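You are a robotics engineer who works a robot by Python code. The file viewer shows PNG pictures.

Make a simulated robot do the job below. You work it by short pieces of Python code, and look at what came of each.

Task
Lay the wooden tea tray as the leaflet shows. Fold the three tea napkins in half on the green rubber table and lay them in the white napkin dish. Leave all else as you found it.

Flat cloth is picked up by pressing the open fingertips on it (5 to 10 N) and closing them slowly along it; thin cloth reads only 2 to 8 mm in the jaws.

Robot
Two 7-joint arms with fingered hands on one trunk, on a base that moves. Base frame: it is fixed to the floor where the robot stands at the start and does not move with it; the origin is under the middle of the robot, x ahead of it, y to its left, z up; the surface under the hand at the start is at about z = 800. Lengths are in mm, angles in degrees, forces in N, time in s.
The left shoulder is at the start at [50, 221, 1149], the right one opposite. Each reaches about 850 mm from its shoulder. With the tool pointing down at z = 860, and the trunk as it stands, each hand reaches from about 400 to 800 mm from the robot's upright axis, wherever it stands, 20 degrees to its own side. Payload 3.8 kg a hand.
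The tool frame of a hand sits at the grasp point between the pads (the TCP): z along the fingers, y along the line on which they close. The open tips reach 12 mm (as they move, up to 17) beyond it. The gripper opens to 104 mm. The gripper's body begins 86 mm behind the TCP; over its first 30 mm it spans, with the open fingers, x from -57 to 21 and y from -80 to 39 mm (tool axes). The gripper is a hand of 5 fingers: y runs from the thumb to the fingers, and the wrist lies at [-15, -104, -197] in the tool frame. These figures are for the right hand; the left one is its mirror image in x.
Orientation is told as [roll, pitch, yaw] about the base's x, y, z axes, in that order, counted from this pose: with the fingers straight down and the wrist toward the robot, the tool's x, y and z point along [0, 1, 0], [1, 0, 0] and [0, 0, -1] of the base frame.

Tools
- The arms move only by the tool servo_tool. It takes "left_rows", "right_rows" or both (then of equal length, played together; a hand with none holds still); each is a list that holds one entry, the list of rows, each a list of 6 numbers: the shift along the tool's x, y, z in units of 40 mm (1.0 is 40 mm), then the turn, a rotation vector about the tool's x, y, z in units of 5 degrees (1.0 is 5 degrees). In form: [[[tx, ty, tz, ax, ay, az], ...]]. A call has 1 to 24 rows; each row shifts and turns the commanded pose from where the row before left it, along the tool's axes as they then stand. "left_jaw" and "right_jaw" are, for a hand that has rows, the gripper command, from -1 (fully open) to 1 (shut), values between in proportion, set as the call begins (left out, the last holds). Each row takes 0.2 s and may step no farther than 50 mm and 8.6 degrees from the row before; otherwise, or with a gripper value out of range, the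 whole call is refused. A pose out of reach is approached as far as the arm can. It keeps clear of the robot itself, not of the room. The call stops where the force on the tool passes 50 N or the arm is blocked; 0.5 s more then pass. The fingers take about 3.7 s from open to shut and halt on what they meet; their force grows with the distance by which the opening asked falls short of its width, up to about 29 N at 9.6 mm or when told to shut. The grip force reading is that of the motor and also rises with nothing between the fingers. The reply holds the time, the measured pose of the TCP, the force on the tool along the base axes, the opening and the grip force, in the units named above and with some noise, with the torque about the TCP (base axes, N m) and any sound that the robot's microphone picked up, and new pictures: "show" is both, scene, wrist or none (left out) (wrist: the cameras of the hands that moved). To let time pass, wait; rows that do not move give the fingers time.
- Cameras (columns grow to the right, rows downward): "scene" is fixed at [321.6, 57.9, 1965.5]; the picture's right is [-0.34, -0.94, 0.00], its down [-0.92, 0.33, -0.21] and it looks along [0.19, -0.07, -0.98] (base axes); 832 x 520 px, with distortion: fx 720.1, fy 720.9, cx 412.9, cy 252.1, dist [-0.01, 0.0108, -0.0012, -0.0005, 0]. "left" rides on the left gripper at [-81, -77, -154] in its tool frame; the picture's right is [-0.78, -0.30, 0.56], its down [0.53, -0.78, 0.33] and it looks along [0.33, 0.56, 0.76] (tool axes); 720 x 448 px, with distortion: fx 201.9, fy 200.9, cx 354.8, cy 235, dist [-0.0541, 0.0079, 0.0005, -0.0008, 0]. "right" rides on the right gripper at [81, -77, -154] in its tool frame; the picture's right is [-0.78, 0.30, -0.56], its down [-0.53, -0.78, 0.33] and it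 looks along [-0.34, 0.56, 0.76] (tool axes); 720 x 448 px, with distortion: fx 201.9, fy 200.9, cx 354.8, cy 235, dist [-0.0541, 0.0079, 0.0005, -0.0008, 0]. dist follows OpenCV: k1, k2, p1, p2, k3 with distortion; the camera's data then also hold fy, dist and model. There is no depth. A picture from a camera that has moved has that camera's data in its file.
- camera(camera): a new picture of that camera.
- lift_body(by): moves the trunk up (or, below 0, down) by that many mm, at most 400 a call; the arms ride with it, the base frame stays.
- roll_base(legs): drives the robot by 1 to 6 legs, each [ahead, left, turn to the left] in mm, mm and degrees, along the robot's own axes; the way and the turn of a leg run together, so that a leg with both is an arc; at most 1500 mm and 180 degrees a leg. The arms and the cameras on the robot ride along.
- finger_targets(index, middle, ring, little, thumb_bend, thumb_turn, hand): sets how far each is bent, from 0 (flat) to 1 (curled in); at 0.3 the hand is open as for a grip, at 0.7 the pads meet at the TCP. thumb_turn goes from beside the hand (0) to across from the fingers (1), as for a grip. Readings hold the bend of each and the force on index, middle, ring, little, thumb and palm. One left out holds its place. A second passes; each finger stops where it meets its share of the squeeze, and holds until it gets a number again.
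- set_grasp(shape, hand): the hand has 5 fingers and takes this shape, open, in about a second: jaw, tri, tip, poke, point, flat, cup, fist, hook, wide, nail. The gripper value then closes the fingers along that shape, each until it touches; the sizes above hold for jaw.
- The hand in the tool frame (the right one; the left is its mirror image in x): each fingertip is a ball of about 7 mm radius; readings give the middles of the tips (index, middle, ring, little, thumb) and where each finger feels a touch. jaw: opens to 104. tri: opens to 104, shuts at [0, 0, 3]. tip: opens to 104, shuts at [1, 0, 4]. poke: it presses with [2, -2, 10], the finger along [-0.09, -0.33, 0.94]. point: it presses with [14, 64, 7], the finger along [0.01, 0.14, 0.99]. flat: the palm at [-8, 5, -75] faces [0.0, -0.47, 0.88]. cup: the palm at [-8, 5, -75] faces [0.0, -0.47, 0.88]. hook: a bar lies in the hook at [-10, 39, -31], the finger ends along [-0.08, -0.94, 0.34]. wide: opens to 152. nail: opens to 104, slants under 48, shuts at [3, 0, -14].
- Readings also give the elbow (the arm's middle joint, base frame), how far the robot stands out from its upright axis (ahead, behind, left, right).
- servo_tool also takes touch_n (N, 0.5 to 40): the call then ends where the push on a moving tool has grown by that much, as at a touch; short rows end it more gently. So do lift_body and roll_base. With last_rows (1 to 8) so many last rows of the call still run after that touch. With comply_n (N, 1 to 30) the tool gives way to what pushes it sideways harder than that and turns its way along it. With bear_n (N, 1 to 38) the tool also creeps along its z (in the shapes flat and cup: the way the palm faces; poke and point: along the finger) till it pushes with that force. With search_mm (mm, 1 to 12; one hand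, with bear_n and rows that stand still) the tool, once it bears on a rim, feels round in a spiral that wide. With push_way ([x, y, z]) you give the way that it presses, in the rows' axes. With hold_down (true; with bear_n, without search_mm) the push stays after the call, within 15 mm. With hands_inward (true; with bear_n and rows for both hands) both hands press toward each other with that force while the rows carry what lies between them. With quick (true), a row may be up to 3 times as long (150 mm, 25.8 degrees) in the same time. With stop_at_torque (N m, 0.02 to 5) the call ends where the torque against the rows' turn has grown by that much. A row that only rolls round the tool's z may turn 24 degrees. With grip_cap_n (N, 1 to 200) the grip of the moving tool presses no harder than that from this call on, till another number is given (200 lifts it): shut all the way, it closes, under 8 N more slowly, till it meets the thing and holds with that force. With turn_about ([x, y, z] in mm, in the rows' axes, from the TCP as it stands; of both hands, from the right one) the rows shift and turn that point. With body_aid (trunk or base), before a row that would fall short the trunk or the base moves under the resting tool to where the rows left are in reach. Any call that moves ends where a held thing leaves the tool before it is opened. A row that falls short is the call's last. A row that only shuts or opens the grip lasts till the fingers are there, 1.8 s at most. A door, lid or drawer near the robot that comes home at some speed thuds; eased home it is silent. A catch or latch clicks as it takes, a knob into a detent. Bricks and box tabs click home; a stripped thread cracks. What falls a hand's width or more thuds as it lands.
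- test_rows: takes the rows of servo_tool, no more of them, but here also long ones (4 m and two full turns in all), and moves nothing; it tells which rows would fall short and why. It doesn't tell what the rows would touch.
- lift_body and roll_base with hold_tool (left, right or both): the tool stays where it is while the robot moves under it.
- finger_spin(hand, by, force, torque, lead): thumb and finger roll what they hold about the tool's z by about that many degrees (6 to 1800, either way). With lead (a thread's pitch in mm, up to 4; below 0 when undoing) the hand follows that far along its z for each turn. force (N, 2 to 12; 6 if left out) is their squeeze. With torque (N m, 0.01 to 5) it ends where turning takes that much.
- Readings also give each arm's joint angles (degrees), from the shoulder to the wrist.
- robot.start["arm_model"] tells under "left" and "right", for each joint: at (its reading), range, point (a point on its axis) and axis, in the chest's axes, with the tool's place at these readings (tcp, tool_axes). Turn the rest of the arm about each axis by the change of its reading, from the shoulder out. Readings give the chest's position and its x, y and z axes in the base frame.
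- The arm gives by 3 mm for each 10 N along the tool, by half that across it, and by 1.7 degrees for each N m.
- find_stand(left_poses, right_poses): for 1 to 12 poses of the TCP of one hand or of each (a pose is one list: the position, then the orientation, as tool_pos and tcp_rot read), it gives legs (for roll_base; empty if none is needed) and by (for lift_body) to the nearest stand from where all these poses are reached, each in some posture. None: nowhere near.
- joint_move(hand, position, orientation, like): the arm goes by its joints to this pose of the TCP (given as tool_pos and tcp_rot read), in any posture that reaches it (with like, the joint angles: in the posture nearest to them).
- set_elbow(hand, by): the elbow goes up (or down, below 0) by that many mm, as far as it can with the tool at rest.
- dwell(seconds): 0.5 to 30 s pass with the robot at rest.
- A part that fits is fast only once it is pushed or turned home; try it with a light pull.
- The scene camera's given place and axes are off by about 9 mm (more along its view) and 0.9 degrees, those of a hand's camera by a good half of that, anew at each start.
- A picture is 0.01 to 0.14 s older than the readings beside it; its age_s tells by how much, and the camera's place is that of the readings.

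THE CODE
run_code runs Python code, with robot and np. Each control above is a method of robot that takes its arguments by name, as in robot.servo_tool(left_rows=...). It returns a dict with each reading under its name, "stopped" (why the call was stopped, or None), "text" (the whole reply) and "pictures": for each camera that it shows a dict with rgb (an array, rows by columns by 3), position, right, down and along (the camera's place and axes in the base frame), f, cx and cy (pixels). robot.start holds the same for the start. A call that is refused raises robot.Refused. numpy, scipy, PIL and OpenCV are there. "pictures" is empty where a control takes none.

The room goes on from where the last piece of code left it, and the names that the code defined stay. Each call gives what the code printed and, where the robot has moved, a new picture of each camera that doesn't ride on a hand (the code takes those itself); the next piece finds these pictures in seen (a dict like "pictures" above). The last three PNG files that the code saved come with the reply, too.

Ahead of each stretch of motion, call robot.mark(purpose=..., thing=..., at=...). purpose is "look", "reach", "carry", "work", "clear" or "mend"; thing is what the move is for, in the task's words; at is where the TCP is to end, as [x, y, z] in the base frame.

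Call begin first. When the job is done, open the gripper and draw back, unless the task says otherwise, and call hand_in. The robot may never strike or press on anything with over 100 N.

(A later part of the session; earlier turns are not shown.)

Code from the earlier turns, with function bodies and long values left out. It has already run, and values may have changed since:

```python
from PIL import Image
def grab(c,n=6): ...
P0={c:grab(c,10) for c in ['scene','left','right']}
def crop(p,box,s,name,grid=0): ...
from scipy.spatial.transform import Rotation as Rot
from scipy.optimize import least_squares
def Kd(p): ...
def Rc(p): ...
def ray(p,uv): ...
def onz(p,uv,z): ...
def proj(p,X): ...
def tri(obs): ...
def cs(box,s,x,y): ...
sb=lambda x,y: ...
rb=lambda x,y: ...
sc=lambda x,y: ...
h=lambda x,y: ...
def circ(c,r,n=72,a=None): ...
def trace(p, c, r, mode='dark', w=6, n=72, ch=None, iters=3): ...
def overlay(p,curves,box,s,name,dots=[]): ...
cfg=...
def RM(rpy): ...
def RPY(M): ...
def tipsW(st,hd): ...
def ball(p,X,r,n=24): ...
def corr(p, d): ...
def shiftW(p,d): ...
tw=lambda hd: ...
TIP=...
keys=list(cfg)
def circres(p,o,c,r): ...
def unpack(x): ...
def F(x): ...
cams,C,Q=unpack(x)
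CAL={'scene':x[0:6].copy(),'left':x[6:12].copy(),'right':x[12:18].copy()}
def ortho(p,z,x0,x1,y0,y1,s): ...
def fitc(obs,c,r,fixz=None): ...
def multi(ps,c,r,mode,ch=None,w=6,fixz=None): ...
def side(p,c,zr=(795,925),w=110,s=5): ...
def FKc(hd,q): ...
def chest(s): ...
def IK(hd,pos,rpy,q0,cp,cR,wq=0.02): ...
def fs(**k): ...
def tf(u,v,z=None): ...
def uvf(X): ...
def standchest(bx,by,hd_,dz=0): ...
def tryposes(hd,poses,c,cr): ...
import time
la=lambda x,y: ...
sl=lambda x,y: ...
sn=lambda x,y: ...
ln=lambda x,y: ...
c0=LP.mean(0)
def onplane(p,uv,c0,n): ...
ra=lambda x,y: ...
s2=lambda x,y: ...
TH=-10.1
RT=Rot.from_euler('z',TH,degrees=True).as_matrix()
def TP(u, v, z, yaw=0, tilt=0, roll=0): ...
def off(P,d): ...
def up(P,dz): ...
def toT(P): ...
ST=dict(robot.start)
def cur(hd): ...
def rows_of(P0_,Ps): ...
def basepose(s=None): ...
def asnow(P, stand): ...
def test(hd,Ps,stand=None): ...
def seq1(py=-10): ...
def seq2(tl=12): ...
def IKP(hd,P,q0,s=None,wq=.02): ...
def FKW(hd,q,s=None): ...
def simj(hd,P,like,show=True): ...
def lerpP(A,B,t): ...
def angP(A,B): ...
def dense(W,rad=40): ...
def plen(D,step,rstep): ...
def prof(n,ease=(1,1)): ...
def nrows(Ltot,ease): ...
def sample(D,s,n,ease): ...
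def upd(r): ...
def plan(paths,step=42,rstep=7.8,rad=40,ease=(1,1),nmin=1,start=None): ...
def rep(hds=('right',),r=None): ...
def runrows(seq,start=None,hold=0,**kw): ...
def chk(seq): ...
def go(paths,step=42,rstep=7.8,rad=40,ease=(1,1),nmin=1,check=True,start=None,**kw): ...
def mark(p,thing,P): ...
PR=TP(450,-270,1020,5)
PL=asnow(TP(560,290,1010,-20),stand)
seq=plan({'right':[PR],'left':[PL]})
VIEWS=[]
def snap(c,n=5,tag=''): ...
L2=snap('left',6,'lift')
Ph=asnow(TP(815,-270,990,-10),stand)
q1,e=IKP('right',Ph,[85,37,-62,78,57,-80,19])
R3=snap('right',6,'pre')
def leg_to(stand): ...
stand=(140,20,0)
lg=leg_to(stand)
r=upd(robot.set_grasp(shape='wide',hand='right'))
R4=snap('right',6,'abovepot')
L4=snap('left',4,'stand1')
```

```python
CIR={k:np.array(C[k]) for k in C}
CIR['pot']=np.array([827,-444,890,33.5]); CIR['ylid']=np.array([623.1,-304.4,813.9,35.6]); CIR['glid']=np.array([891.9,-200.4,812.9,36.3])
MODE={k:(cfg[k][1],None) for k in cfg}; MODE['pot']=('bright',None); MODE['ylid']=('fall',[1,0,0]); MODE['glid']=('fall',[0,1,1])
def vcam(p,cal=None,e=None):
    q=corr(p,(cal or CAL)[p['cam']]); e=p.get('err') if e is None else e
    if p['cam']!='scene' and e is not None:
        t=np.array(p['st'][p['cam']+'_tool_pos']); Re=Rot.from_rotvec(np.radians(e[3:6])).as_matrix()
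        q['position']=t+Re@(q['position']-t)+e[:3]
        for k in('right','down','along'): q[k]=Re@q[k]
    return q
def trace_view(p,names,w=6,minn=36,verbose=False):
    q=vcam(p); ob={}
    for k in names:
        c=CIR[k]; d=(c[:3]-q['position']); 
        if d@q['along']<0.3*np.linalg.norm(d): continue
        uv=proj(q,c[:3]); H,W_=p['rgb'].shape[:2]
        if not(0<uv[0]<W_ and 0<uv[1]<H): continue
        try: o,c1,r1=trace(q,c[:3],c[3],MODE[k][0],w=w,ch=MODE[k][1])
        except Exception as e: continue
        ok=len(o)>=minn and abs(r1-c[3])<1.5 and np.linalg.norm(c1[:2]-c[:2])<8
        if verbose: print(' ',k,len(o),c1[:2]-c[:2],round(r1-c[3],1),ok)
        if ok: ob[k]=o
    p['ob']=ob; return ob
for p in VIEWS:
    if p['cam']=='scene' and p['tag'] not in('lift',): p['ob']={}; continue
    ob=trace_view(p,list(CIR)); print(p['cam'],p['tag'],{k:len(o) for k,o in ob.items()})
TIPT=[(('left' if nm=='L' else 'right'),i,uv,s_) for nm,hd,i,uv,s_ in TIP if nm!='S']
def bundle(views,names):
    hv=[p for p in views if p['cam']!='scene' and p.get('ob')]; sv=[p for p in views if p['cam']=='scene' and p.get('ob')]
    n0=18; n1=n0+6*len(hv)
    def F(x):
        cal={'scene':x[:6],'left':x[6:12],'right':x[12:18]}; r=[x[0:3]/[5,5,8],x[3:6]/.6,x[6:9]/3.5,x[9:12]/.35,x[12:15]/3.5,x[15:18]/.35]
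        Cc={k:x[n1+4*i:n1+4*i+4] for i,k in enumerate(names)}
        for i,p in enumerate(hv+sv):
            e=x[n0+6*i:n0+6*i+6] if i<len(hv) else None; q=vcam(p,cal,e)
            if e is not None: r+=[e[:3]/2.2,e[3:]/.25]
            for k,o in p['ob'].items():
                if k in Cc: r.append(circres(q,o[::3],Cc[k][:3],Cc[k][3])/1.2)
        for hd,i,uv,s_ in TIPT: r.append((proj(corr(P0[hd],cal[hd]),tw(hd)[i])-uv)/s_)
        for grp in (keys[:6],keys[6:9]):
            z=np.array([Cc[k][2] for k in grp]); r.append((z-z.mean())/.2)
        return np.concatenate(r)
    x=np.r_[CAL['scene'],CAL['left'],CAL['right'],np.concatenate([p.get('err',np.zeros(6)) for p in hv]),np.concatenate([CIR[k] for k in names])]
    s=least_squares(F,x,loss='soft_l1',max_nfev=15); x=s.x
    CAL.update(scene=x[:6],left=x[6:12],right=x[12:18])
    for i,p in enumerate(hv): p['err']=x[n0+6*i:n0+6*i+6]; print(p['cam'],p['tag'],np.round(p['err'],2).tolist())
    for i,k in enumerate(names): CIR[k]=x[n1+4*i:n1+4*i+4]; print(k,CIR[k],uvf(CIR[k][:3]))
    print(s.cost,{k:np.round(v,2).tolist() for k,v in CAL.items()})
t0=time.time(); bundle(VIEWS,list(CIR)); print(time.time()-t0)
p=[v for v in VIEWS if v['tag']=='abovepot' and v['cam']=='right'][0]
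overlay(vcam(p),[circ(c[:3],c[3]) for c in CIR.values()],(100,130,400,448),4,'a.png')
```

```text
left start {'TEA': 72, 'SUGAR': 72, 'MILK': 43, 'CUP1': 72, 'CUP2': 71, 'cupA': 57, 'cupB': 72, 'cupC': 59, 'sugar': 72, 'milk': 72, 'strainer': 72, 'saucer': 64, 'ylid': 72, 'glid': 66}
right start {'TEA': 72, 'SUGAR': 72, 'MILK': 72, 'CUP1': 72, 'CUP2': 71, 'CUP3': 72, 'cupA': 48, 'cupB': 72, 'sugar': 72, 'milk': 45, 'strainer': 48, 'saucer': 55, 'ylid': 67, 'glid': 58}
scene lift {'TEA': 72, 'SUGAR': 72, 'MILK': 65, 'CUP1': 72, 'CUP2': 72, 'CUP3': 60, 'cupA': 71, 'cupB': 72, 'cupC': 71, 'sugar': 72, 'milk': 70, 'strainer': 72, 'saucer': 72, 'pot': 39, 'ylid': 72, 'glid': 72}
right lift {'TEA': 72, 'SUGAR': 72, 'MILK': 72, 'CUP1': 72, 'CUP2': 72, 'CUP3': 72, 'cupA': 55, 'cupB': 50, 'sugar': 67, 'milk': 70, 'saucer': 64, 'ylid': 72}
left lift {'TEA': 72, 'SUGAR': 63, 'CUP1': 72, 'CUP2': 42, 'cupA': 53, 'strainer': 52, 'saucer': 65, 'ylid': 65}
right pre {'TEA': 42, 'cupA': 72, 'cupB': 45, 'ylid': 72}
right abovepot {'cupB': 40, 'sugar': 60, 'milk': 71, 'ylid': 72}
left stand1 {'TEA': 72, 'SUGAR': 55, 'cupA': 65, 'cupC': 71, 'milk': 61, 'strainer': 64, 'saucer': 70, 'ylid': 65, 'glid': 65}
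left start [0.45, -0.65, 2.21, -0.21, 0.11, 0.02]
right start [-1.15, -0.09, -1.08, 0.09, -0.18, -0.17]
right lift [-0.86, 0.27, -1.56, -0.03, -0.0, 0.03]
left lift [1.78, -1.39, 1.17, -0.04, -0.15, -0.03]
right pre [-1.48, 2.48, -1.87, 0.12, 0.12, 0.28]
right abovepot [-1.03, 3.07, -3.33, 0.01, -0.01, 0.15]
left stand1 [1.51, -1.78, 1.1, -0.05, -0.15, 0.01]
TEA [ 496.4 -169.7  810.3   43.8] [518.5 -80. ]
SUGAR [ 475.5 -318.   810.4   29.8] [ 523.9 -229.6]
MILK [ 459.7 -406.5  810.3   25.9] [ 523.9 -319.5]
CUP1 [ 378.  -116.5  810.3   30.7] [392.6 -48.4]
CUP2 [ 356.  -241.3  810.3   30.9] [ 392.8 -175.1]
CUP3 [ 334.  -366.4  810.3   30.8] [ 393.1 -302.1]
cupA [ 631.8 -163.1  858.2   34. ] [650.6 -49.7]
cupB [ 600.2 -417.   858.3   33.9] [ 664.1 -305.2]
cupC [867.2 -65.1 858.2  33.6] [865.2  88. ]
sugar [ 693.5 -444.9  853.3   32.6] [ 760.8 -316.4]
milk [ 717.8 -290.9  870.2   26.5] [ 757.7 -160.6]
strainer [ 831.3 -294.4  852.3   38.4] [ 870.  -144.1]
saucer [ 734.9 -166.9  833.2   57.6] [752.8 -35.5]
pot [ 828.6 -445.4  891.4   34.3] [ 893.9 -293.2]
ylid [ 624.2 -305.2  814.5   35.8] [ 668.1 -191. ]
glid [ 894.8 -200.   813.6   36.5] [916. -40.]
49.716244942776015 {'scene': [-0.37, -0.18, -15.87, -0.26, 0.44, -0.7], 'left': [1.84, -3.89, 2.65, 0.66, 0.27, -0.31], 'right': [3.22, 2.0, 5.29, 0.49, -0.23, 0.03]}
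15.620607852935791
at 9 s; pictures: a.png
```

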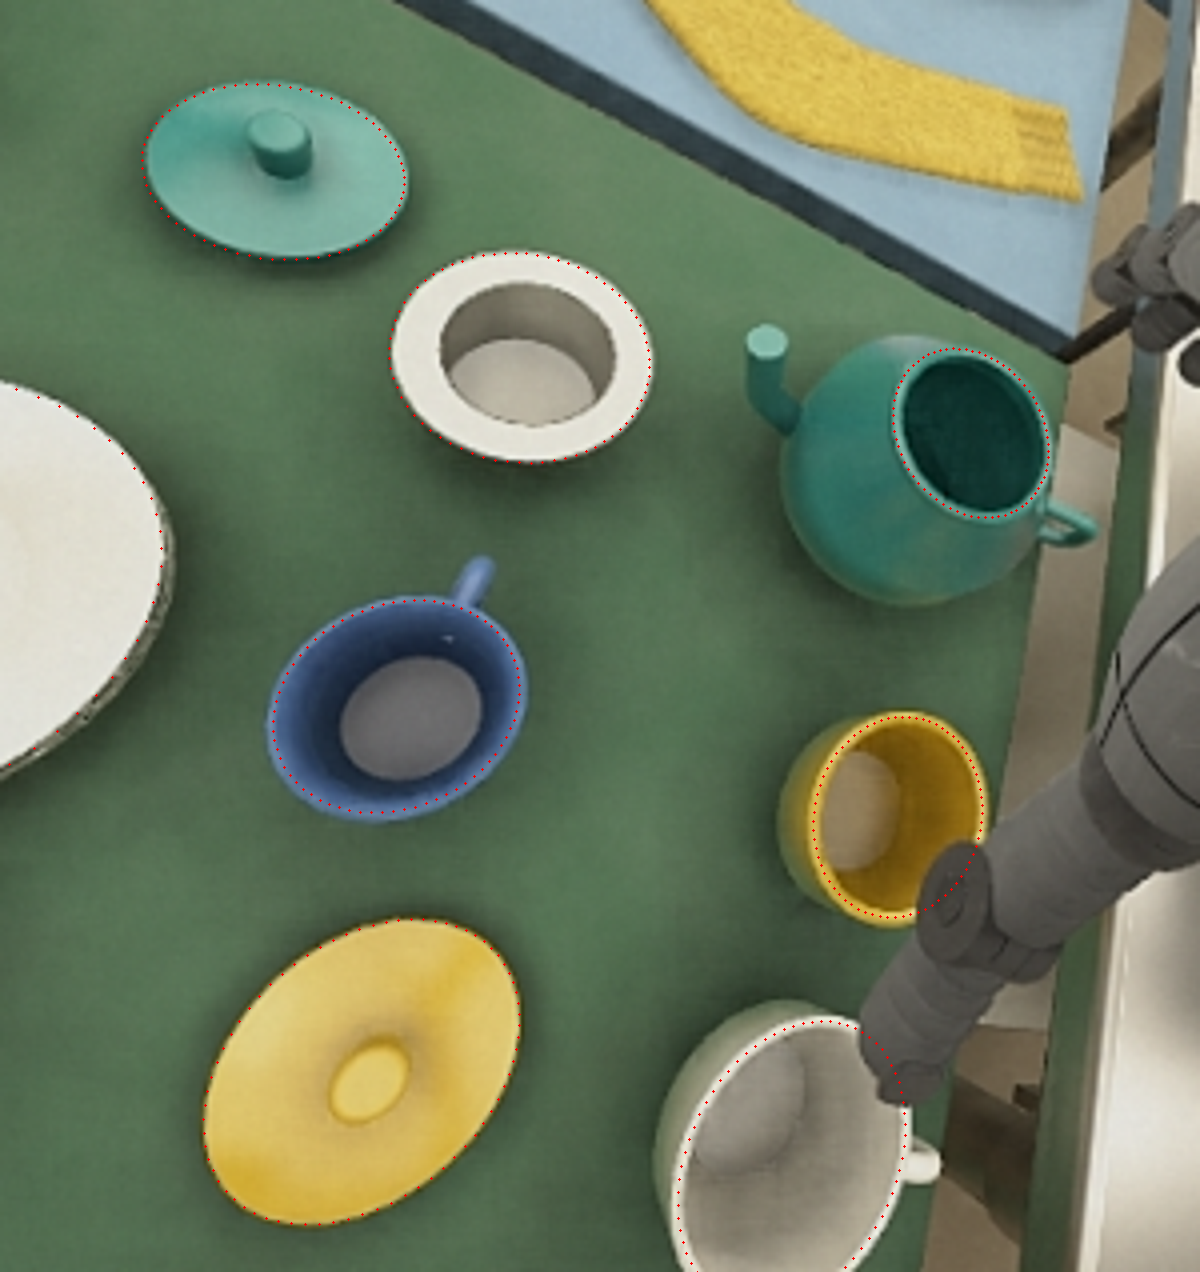

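```python
for p in VIEWS:
    if p['cam']!='scene': trace_view(p,list(CIR),w=4)
import io,contextlib
with contextlib.redirect_stdout(io.StringIO()): bundle(VIEWS,list(CIR))
for p in VIEWS:
    if 'err' in p: print(p['cam'],p['tag'],np.round(p['err'],2).tolist(),list(p['ob']))
for k in CIR: print(k,CIR[k],uvf(CIR[k][:3]))
print({k:np.round(v,2).tolist() for k,v in CAL.items()})
def last(c): return [v for v in VIEWS if v['cam']==c][-1]
def at(c,z,yaw,tilt=0,tool=(0,0,0),err=None):
    # TCP pose (told frame) that puts the tool point `tool` at true xy c, height z
    P=TP(0,0,0,yaw,tilt); X=np.r_[c[:2],z]-(0 if err is None else np.array(err[:3])); return (X-P[1]@np.array(tool,float),P[1])
eR=last('right')['err']
Pg=at(CIR['pot'],839,-10,tool=(-5,0,0),err=eR); print(toT(Pg))
mark('reach','teapot',Pg)
r=go({'right':[up(Pg,85),Pg]},step=30,rad=35,right_jaw=-0.82)
print(ST['right_fingertips'])
R5=snap('right',4,'atpot'); p=last('right'); p['err']=eR.copy()
overlay(vcam(p),[circ(CIR['pot'][:3],CIR['pot'][3])],(150,100,500,448),3.5,'a.png')
```

```text
left start [0.71, -0.91, 2.63, -0.23, 0.14, 0.01] ['TEA', 'SUGAR', 'MILK', 'CUP1', 'CUP2', 'cupA', 'cupB', 'cupC', 'sugar', 'milk', 'strainer', 'saucer', 'ylid', 'glid']
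right start [-1.9, -0.7, -0.7, 0.16, -0.16, -0.22] ['TEA', 'SUGAR', 'MILK', 'CUP1', 'CUP2', 'CUP3', 'cupA', 'cupB', 'sugar', 'milk', 'saucer', 'ylid', 'glid']
right lift [-1.41, -0.16, -0.88, 0.04, -0.04, -0.04] ['TEA', 'SUGAR', 'MILK', 'CUP1', 'CUP2', 'CUP3', 'cupA', 'cupB', 'cupC', 'sugar', 'milk', 'strainer', 'saucer', 'ylid', 'glid']
left lift [1.83, -0.6, 1.41, -0.03, -0.19, -0.03] ['TEA', 'SUGAR', 'CUP1', 'CUP2', 'cupA', 'cupC', 'milk', 'strainer', 'saucer', 'ylid', 'glid']
right pre [-0.7, 2.48, -1.74, -0.0, 0.16, 0.29] ['TEA', 'cupA', 'cupB', 'cupC', 'milk', 'strainer', 'saucer', 'ylid', 'glid']
right abovepot [-0.04, 2.43, -3.0, -0.0, 0.02, 0.28] ['cupB', 'sugar', 'milk', 'strainer', 'saucer', 'pot', 'ylid', 'glid']
left stand1 [1.96, -1.14, 1.47, -0.05, -0.17, 0.02] ['TEA', 'SUGAR', 'cupA', 'cupC', 'milk', 'strainer', 'saucer', 'ylid', 'glid']
TEA [ 497.1 -169.9  808.9   43.9] [519.2 -80.1]
SUGAR [ 475.9 -318.6  808.9   29.9] [ 524.4 -230.2]
MILK [ 460.  -407.3  808.9   26. ] [ 524.3 -320.4]
CUP1 [ 378.4 -116.4  808.9   30.8] [393.  -48.2]
CUP2 [ 356.2 -241.4  808.9   30.9] [ 393.  -175.2]
CUP3 [ 333.8 -366.9  808.9   30.9] [ 393.  -302.7]
cupA [ 632.9 -163.4  857.1   34. ] [651.7 -49.9]
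cupB [ 601.  -418.2  857.1   34. ] [ 665.  -306.3]
cupC [869.9 -65.6 857.1  33.9] [867.9  88. ]
sugar [ 694.7 -446.4  852.    32.7] [ 762.2 -317.6]
milk [ 718.9 -291.8  869.4   26.6] [ 759.  -161.2]
strainer [ 833.2 -295.6  851.4   38.5] [ 872.1 -144.9]
saucer [ 736.5 -167.5  832.1   57.7] [754.5 -35.7]
pot [ 830.5 -447.5  889.8   34.5] [ 896.1 -294.9]
ylid [ 625.1 -306.   813.2   35.9] [ 669.1 -191.7]
glid [ 897.3 -200.9  812.1   36.7] [918.6 -40.5]
{'scene': [0.48, 0.43, -19.06, -0.2, 0.37, -0.61], 'left': [1.89, -3.64, 2.96, 0.71, 0.24, -0.24], 'right': [2.46, 1.75, 5.93, 0.43, -0.15, 0.02]}
[ 897.4 -292.4  842.   -10.    -0.     0. ]
right T [ 897.1 -291.9  842.4  -10.1   -0.     0.2] F [0.2 0.1 0.3] w 138.7 gf 0.1 ff [0.0, 0.0, 0.0, 0.1, 0.0, 0.1] q [79, 21, -56, 29, 48, -51, 18]
t 12.3 stopped: None {"right joints allow a turn about the tool's z of": [20.0, -10.0]}
[[6.6, 74.5, -7.8], [-11.1, 75.8, -6.8], [-27.7, 77.5, -11.0], [-44.3, 71.9, -31.6], [0.0, -77.7, -8.5]]
at 12 s; pictures: scene, a.png
```

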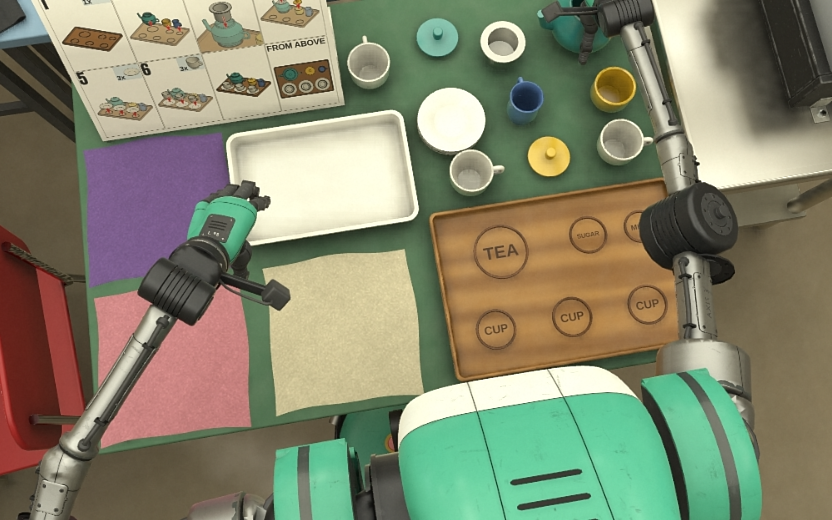

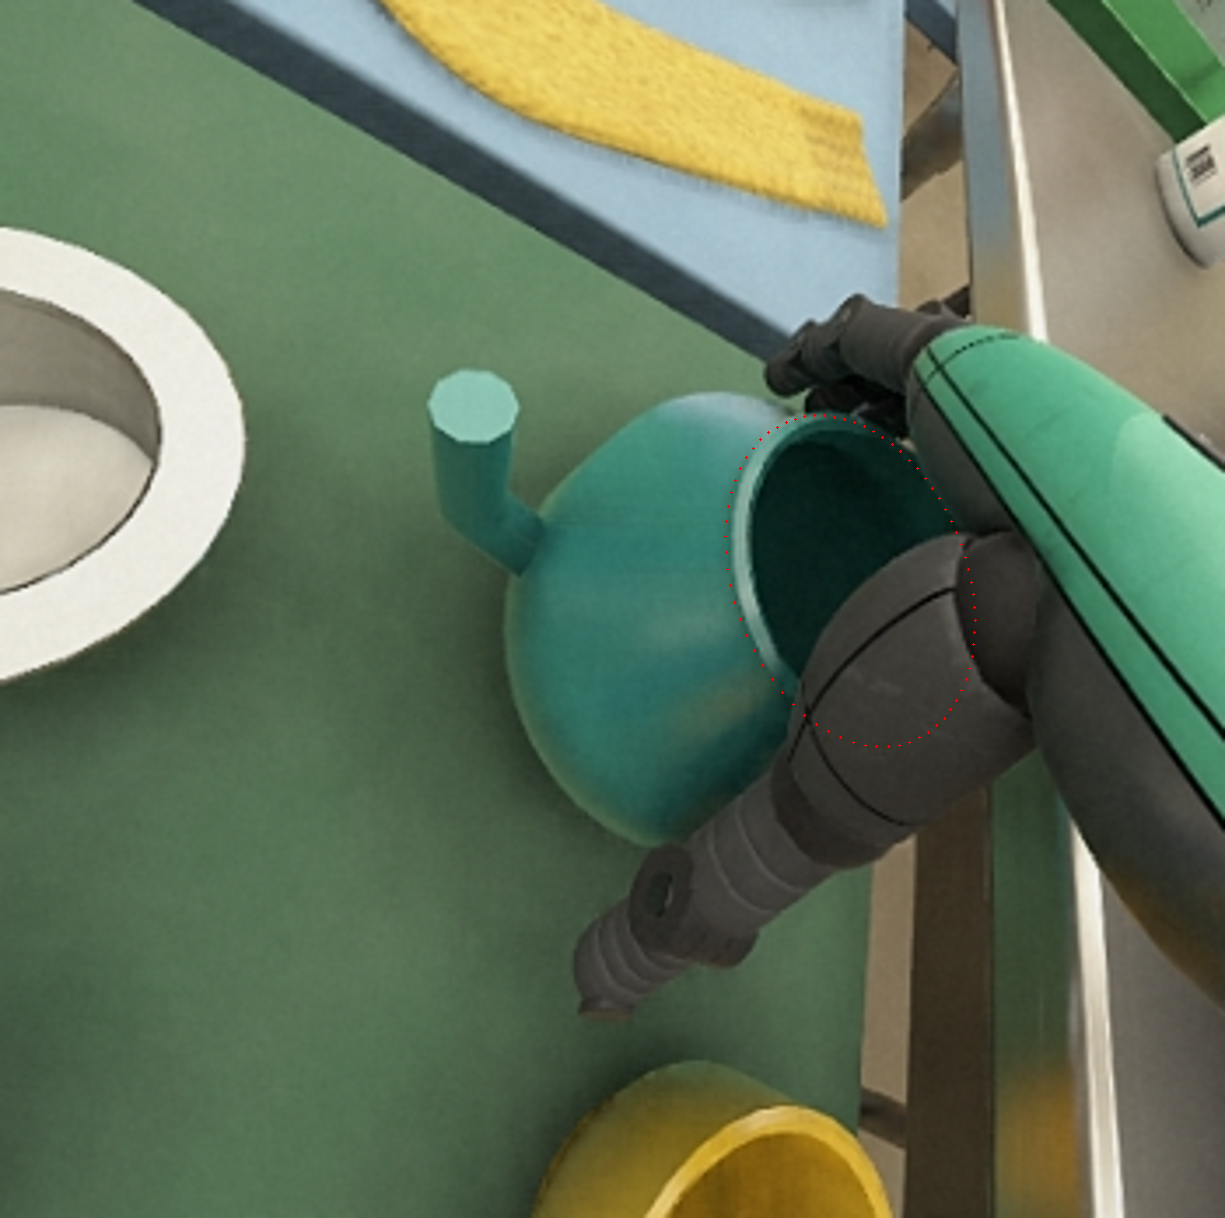

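```python
def grip(hd,jaw,n=1,**kw):
    r=upd(robot.servo_tool(**{hd+'_rows':[[[0]*6]*n],hd+'_jaw':jaw},**kw)); rep([hd],r); print(' tips',ST[hd+'_fingertips']); return r
mark('reach','teapot',Pg)
r=grip('right',1,n=2,grip_cap_n=20)
print(r['text'][:1800])
```

```text
right T [ 896.9 -292.3  844.4  -10.1    0.2    0.3] F [-2.2 -0.3  3.6] w 109.5 gf 19.8 ff [15.2, 6.6, 2.0, 0.0, 25.9, 0.0] q [79, 22, -56, 30, 48, -51, 18]
t 14.4 stopped: None {'left_mean force': [0.3, 0.28, 0.01], 'right_mean force': [0.08, -0.3, 1.26], 'right_touch': [[5.7, 52.5, -15.5], [-11.1, 53.2, 3.5], [-26.1, 50.1, -0.2], None, [1.1, -55.3, -12.0]], "right joints allow a turn about the tool's z of": [20.0, -10.0]}
 tips [[6.6, 59.5, 2.0], [-10.6, 57.4, 4.1], [-27.9, 55.6, -0.5], [-42.5, 52.7, -17.0], [1.1, -62.3, 0.4]]
t: 14.4
left_tool_pos: [594.6, 189.5, 1010.3]
left_tcp_rot: [-0.1, -0.2, -29.9]
left_wrist_force: [0.7, 0.0, 0.1]
left_mean force: [0.3, 0.28, 0.01]
left_torque: [0.01, 0.1, -0.03]
left_width: 103.7
left_grasp_force: 0.0
left_shape: jaw
left_bend: [0.3, 0.3, 0.3, 0.3, 0.3, 0.97]
left_finger forces: [0.0, 0.0, 0.0, 0.0, 0.0, 0.0]
left_fingertips: [[-5.7, 57.8, 3.5], [10.6, 59.2, 3.8], [28.2, 60.0, 0.4], [43.4, 57.4, -19.5], [0.1, -59.3, 2.6]]
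left_joint angles: [89.4, 94.4, -69.9, 135.5, 84.3, -63.2, 24.4]
left_elbow: [288.1, 492.1, 1159.0]
right_tool_pos: [831.7, -445.1, 844.4]
right_tcp_rot: [0.3, -0.2, -20.2]
right_wrist_force: [-2.2, -0.3, 3.6]
right_mean force: [0.08, -0.3, 1.26]
right_torque: [0.01, -0.11, 0.0]
right_width: 109.5
right_grasp_force: 19.8
right_shape: wide
right_bend: [0.3, 0.31, 0.34, 0.35, 0.38, 0.96]
right_finger forces: [15.2, 6.6, 2.0, 0.0, 25.9, 0.0]
right_fingertips: [[6.6, 59.5, 2.0], [-10.6, 57.4, 4.1], [-27.9, 55.6, -0.5], [-42.5, 52.7, -17.0], [1.1, -62.3, 0.4]]
right_touch: [[5.7, 52.5, -15.5], [-11.1, 53.2, 3.5], [-26.1, 50.1, -0.2], -, [1.1, -55.3, -12.0]]
right_joint angles: [78.8, 21.5, -55.5, 29.5, 47.7, -51.1, 17.6]
right_elbow: [406.2, -361.9, 1073.1]
right joints allow a turn about the tool's z of: [20.0, -10.0]
trunk travel left (down, up): [-227.0, 229.0]
robot x, y, heading: [144.0, -6.2, -9.9]
stands out: [830.0, 360.0, 580.0, 380.0]
chest position: [153.1, -6.9, 1154.8]
chest axes: [[0.9757, -0.1706, -0.1372], [0.1722, 0.9851, -0.0001], [0.1352, -0.0235, 0.9905]]
at 14 s; pictures: scene
```

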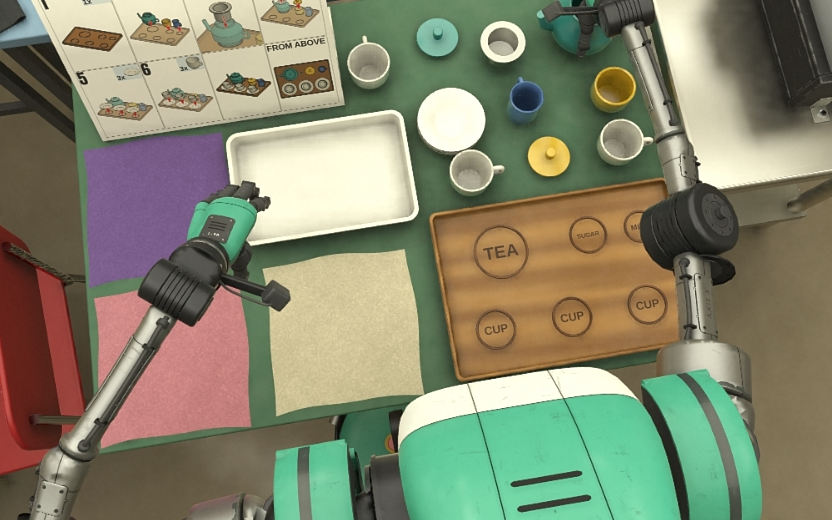

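```python
R6=snap('right',3,'potheld0'); last('right')['err']=eR.copy()
Pc=cur('right'); P1=(Pc[0]+[-8,3,85],Pg[1])
mark('carry','teapot',P1)
r=go({'right':[up(Pc,40),P1]},step=18,rad=25); print(ST['right_fingertips'],r.get('right_touch'),ST['right_torque'])
R7=snap('right',4,'potheld1'); last('right')['err']=eR.copy()
a=np.hstack([np.array(Image.fromarray(p['rgb']).crop((230,150,470,400)).resize((840,875),Image.BICUBIC)) for p in (R6,R7)]); Image.fromarray(a).save('a.png')
```

```text
right T [ 889.3 -290.5  927.6  -10.2   -0.1   -0.3] F [ 0.2 -0.2 -3.7] w 98.8 gf 19.8 ff [18.5, 9.3, 4.7, 0.1, 32.4, 0.0] q [83, 28, -57, 44, 49, -63, 23]
t 16.3 stopped: None {'right_touch': [[5.8, 54.5, -14.0], [-11.3, 56.0, 4.1], [-24.7, 52.9, -0.4], None, [0.8, -53.6, -12.0]], "right joints allow a turn about the tool's z of": [40.0, -30.0]}
[[7.3, 63.9, 0.2], [-10.7, 60.4, 4.1], [-27.2, 57.0, 0.0], [-42.5, 52.7, -17.0], [-0.9, -62.3, 1.4]] [[5.8, 54.5, -14.0], [-11.3, 56.0, 4.1], [-24.7, 52.9, -0.4], None, [0.8, -53.6, -12.0]] [0.04, 0.03, 0.01]
at 16 s; pictures: scene, a.png
```

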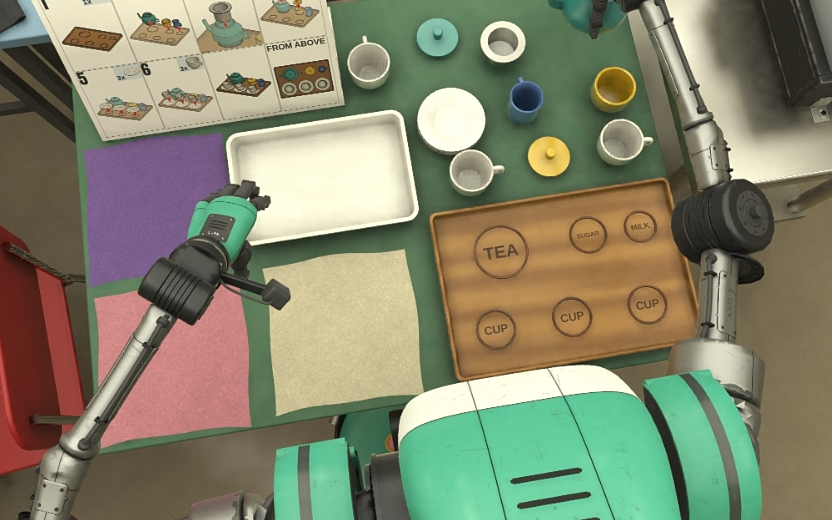

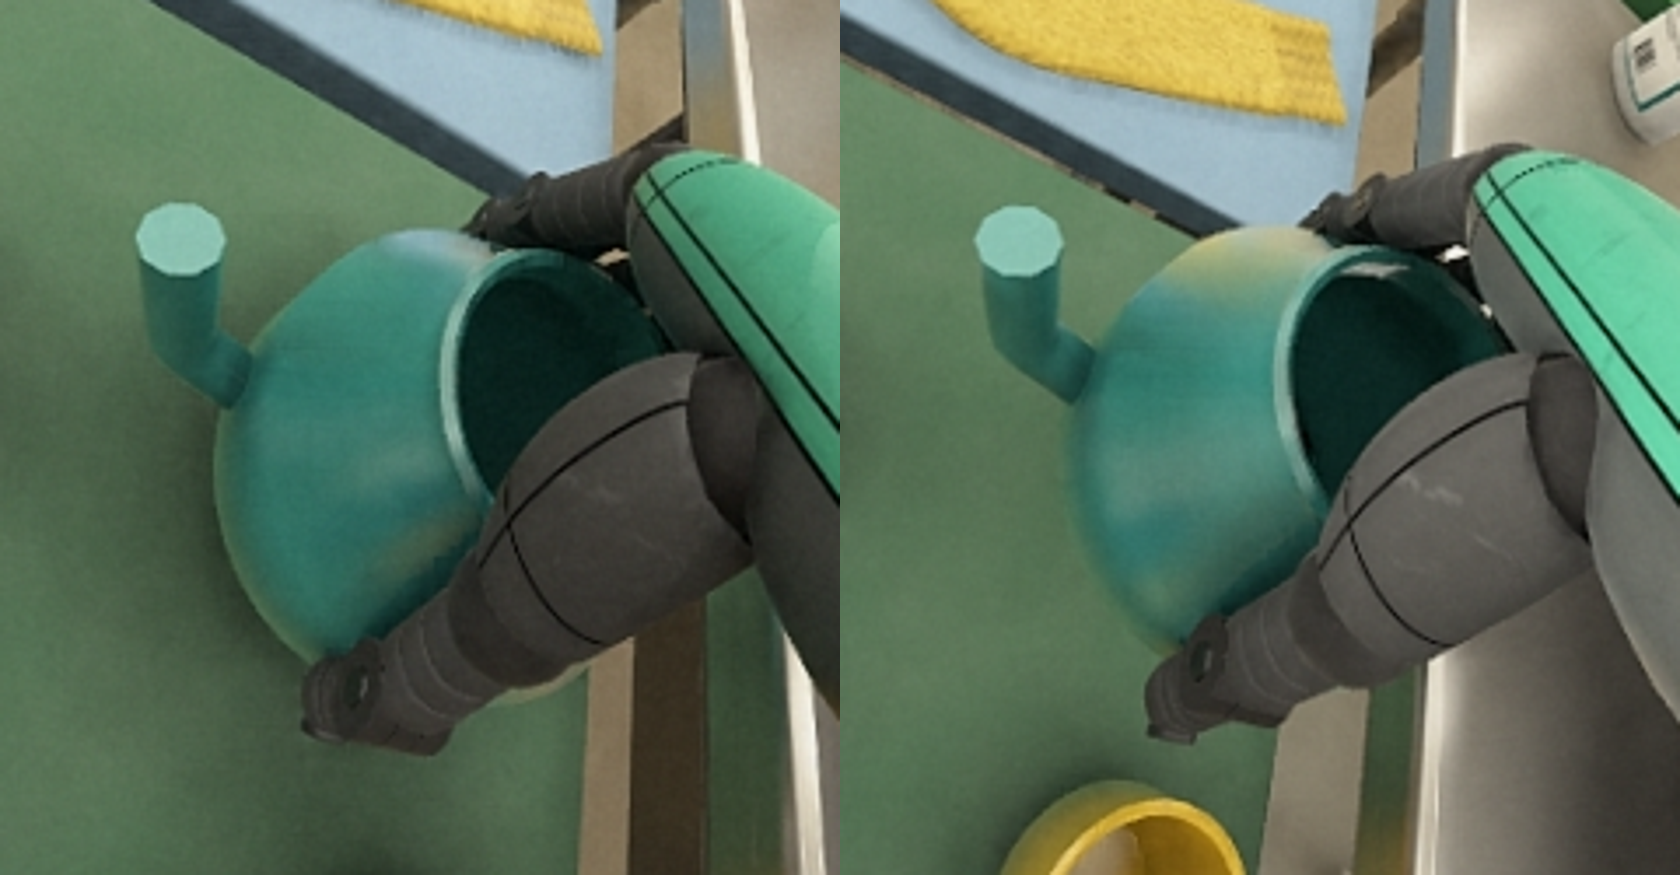

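```python
eN=np.array([-1.5,0.5,-1,0,0,0])
Ph=at(CIR['TEA'],878,-11.5,tool=(-5,1,0),err=eN)
mark('carry','teapot',Ph)
r=go({'right':[TP(545,-95,928,-11.5),Ph]},step=36,rad=50); print(ST['right_fingertips'],r.get('right_touch'))
R8=snap('right',5,'potover'); S8=snap('scene',3,'potover')
def locate(p,names,w=7,verbose=True,e0=None):
    p['err']=np.zeros(6) if e0 is None else np.array(e0,float)
    for it,ww in enumerate((w,4)):
        ob=trace_view(p,names,w=ww,minn=24,verbose=False)
        f=lambda e:np.concatenate([circres(vcam(p,None,e),o[::2],CIR[k][:3],CIR[k][3])/.8 for k,o in ob.items()]+[e[:3]/3,e[3:]/.2])
        s=least_squares(f,p['err'],loss='soft_l1'); p['err']=s.x
    if verbose: print('err',np.round(s.x,2).tolist(),{k:(len(o),round(float(np.sqrt(np.mean(circres(vcam(p),o,CIR[k][:3],CIR[k][3])**2))),2)) for k,o in ob.items()})
    return s.x
FIX=['TEA','SUGAR','MILK','CUP1','CUP2','CUP3','cupA','cupB','cupC','saucer','ylid','glid','strainer','milk','sugar']
p=last('right'); e=locate(p,FIX)
overlay(vcam(p),[circ(CIR[k][:3],CIR[k][3]) for k in FIX],(0,0,720,448),2.2,'a.png',list(p['ob'].values()))
```

```text
right T [519.8 -76.3 879.2 -11.3  -0.2  -0.2] F [ 0.2  0.  -3.6] w 99.0 gf 19.3 ff [17.7, 8.5, 3.8, 0.0, 29.7, 0.0] q [59, 46, -71, 140, 27, -106, 89]
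t 19.6 stopped: None {'right_touch': [[5.7, 53.9, -13.5], [-10.8, 54.8, 4.7], [-24.6, 52.9, 1.4], None, [0.8, -53.6, -12.5]], "right joints allow a turn about the tool's z of": [70.0, -270.0]}
[[6.2, 62.0, 1.0], [-10.7, 60.4, 4.1], [-27.1, 57.5, 1.4], [-42.5, 52.7, -17.0], [1.0, -63.1, -0.5]] [[5.7, 53.9, -13.5], [-10.8, 54.8, 4.7], [-24.6, 52.9, 1.4], None, [0.8, -53.6, -12.5]]
err [-3.54, 0.55, -0.92, -0.22, -0.15, 0.24] {'MILK': (28, 0.26), 'CUP1': (42, 0.79), 'CUP2': (58, 0.34), 'CUP3': (72, 0.15), 'cupA': (54, 0.22), 'cupC': (67, 0.25), 'saucer': (64, 0.27), 'ylid': (28, 0.97), 'glid': (64, 0.18), 'strainer': (47, 0.24), 'milk': (65, 0.39), 'sugar': (41, 0.24)}
at 20 s; pictures: scene, a.png
```

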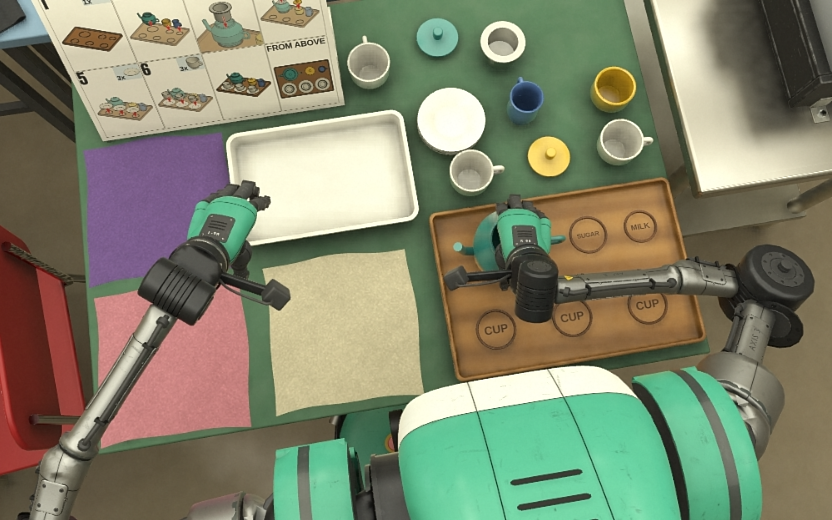

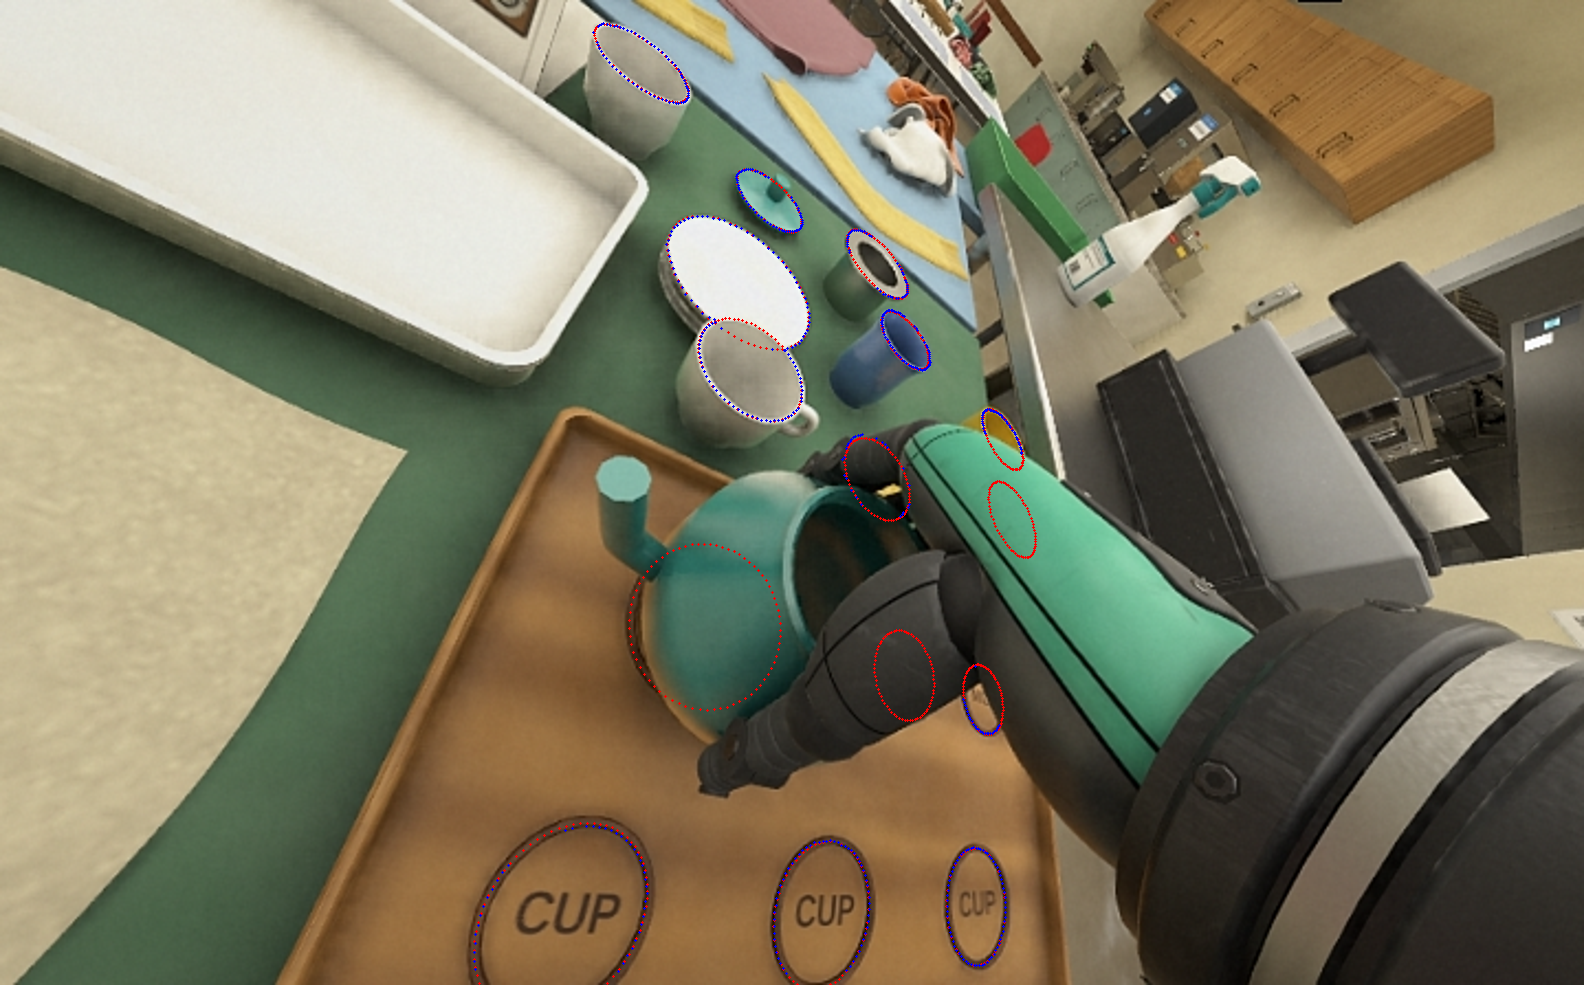

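```python
def toolpose(p):
    hd=p['cam']; t=np.array(p['st'][hd+'_tool_pos'],float); M=RM(p['st'][hd+'_tcp_rot']); e=p.get('err',np.zeros(6))
    return (t+e[:3],Rot.from_rotvec(np.radians(e[3:6])).as_matrix()@M)
def intool(p,X): P=toolpose(p); return (np.array(X)[:3]-P[0])@P[1]
def bytag(t,c='right'): return [v for v in VIEWS if v['tag']==t and v['cam']==c][-1]
pa=bytag('atpot'); e=locate(pa,['strainer','sugar'],e0=eR) if False else None
outs=[]
for tag,dz in (('atpot',0),('potheld0',-2),('potover',-2)):
    p=bytag(tag); P=toolpose(p)
    if tag=='atpot': c0=intool(p,CIR['pot']); print('ref',c0)
    X=P[0]+P[1]@(c0+[0,0,-dz])
    o,c1,r1=trace(vcam(p),X,31,'rise',w=4,n=120)
    W=onz(vcam(p),o,X[2]); s=least_squares(lambda q:np.hypot(W[:,0]-q[0],W[:,1]-q[1])-31.0,X[:2],loss='cauchy',f_scale=.3)
    print(tag,len(o),intool(p,c1),round(r1,1),'fixed r',intool(p,np.r_[s.x,X[2]]))
    overlay(vcam(p),[circ(np.r_[s.x,X[2]],31),circ(np.r_[s.x,X[2]-46],55.5)],(250,190,450,380),3,'t.png',[o]); outs.append(np.array(Image.open('t.png')))
    g=p['rgb'].astype(float); sub=g[200:235,265:300]; m=(sub[...,0]>110)&(sub[...,2]>140)&(sub[...,1]>170); yy,xx=np.nonzero(m); uv=(265+xx.mean(),200+yy.mean())
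    print('  spout',uv,intool(p,onz(vcam(p),uv,X[2]-5)))
Image.fromarray(np.hstack(outs)).save('a.png')
```

```text
ref [ -5.3   0.4 -50.4]
atpot 85 [ -6.9   2.2 -50.4] 32.0 fixed r [ -6.    1.7 -50.4]
  spout (np.float64(284.93467336683415), np.float64(215.54773869346732)) [ 75.6 -13.6 -45.1]
potheld0 77 [ -5.5  -0.5 -48.4] 31.5 fixed r [ -5.3  -0.8 -48.4]
  spout (np.float64(281.19897959183675), np.float64(217.6326530612245)) [ 76.7 -14.8 -43. ]
potover 76 [ -6.2   0.  -48.4] 32.2 fixed r [ -5.2  -0.8 -48.4]
  spout (np.float64(283.0708446866485), np.float64(217.1607629427793)) [ 75.9 -14.6 -43.9]
at 20 s; pictures: t.png, a.png
```

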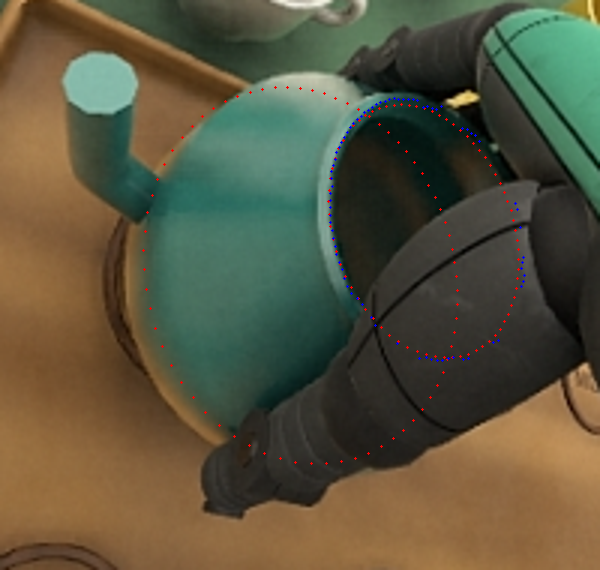

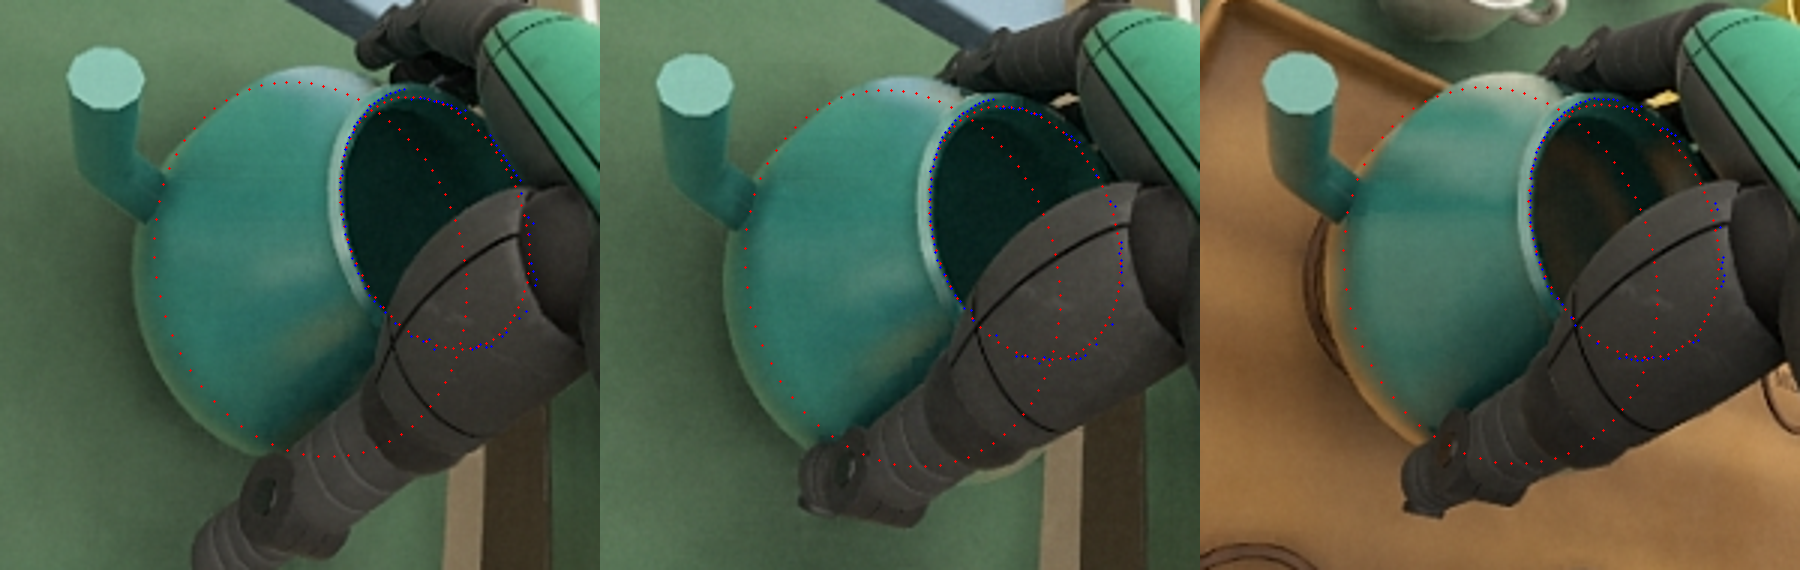

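```python
def lower(hd,Pend,touch=3,pre=5,over=5,fine=1.2,coarse=5,**kw):
    A=cur(hd); Ppre=up(Pend,pre); dz=A[0][2]-Ppre[0][2]; n=max(int(np.ceil(np.linalg.norm(A[0]-Ppre[0])/coarse)),1); Ps=[]
    for i in range(1,n+1):
        t=i/n; s_=min(1,t*1.6); Pm=lerpP(A,Ppre,s_); Ps.append((np.r_[Pm[0][:2],A[0][2]-dz*t],Pm[1]))
    Ps+=[up(Ppre,-fine*i) for i in range(1,int((pre+over)/fine)+1)]
    assert len(Ps)<=24,len(Ps)
    return runrows({hd:Ps},touch_n=touch,**kw)
e=last('right')['err']
Pp=at(CIR['TEA'],846,-11.4,tool=(-5.4,0.3,0),err=e); print(toT(Pp))
mark('carry','teapot',Pp)
r=lower('right',Pp,touch=3.5); print(ST['right_torque'],r.get('right_touch'))
R9=snap('right',3,'potdown'); last('right')['err']=e.copy()
overlay(vcam(last('right')),[circ(CIR[k][:3],CIR[k][3]) for k in FIX],(180,130,500,420),3.5,'a.png')
```

```text
[523.6 -74.7 846.9 -11.4  -0.    0. ]
right T [523.8 -74.9 854.9 -11.2   0.1   0.3] F [-0.1 -0.1 -1.6] w 98.5 gf 19.9 ff [20.0, 8.3, 4.1, 0.1, 32.3, 0.1] q [56, 46, -74, 138, 22, -102, 89]
t 21.7 stopped: stopped in row 8 (right hand): the force on the tool changed by as much as was asked; the commanded pose now lies on the row's line, as far along as the tool got {'right_touch': [[6.1, 53.7, -12.6], [-11.2, 53.8, 3.6], [-25.3, 51.6, 1.2], None, [0.8, -55.1, -13.0]], "right joints allow a turn about the tool's z of": [70.0, -260.0], 'stopped in row 8 (right hand)': "the force on the tool changed by as much as was asked; the commanded pose now lies on the row's line, as far along as the tool got"}
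[0.03, 0.09, 0.01] [[6.1, 53.7, -12.6], [-11.2, 53.8, 3.6], [-25.3, 51.6, 1.2], None, [0.8, -55.1, -13.0]]
at 22 s; pictures: scene, a.png
```

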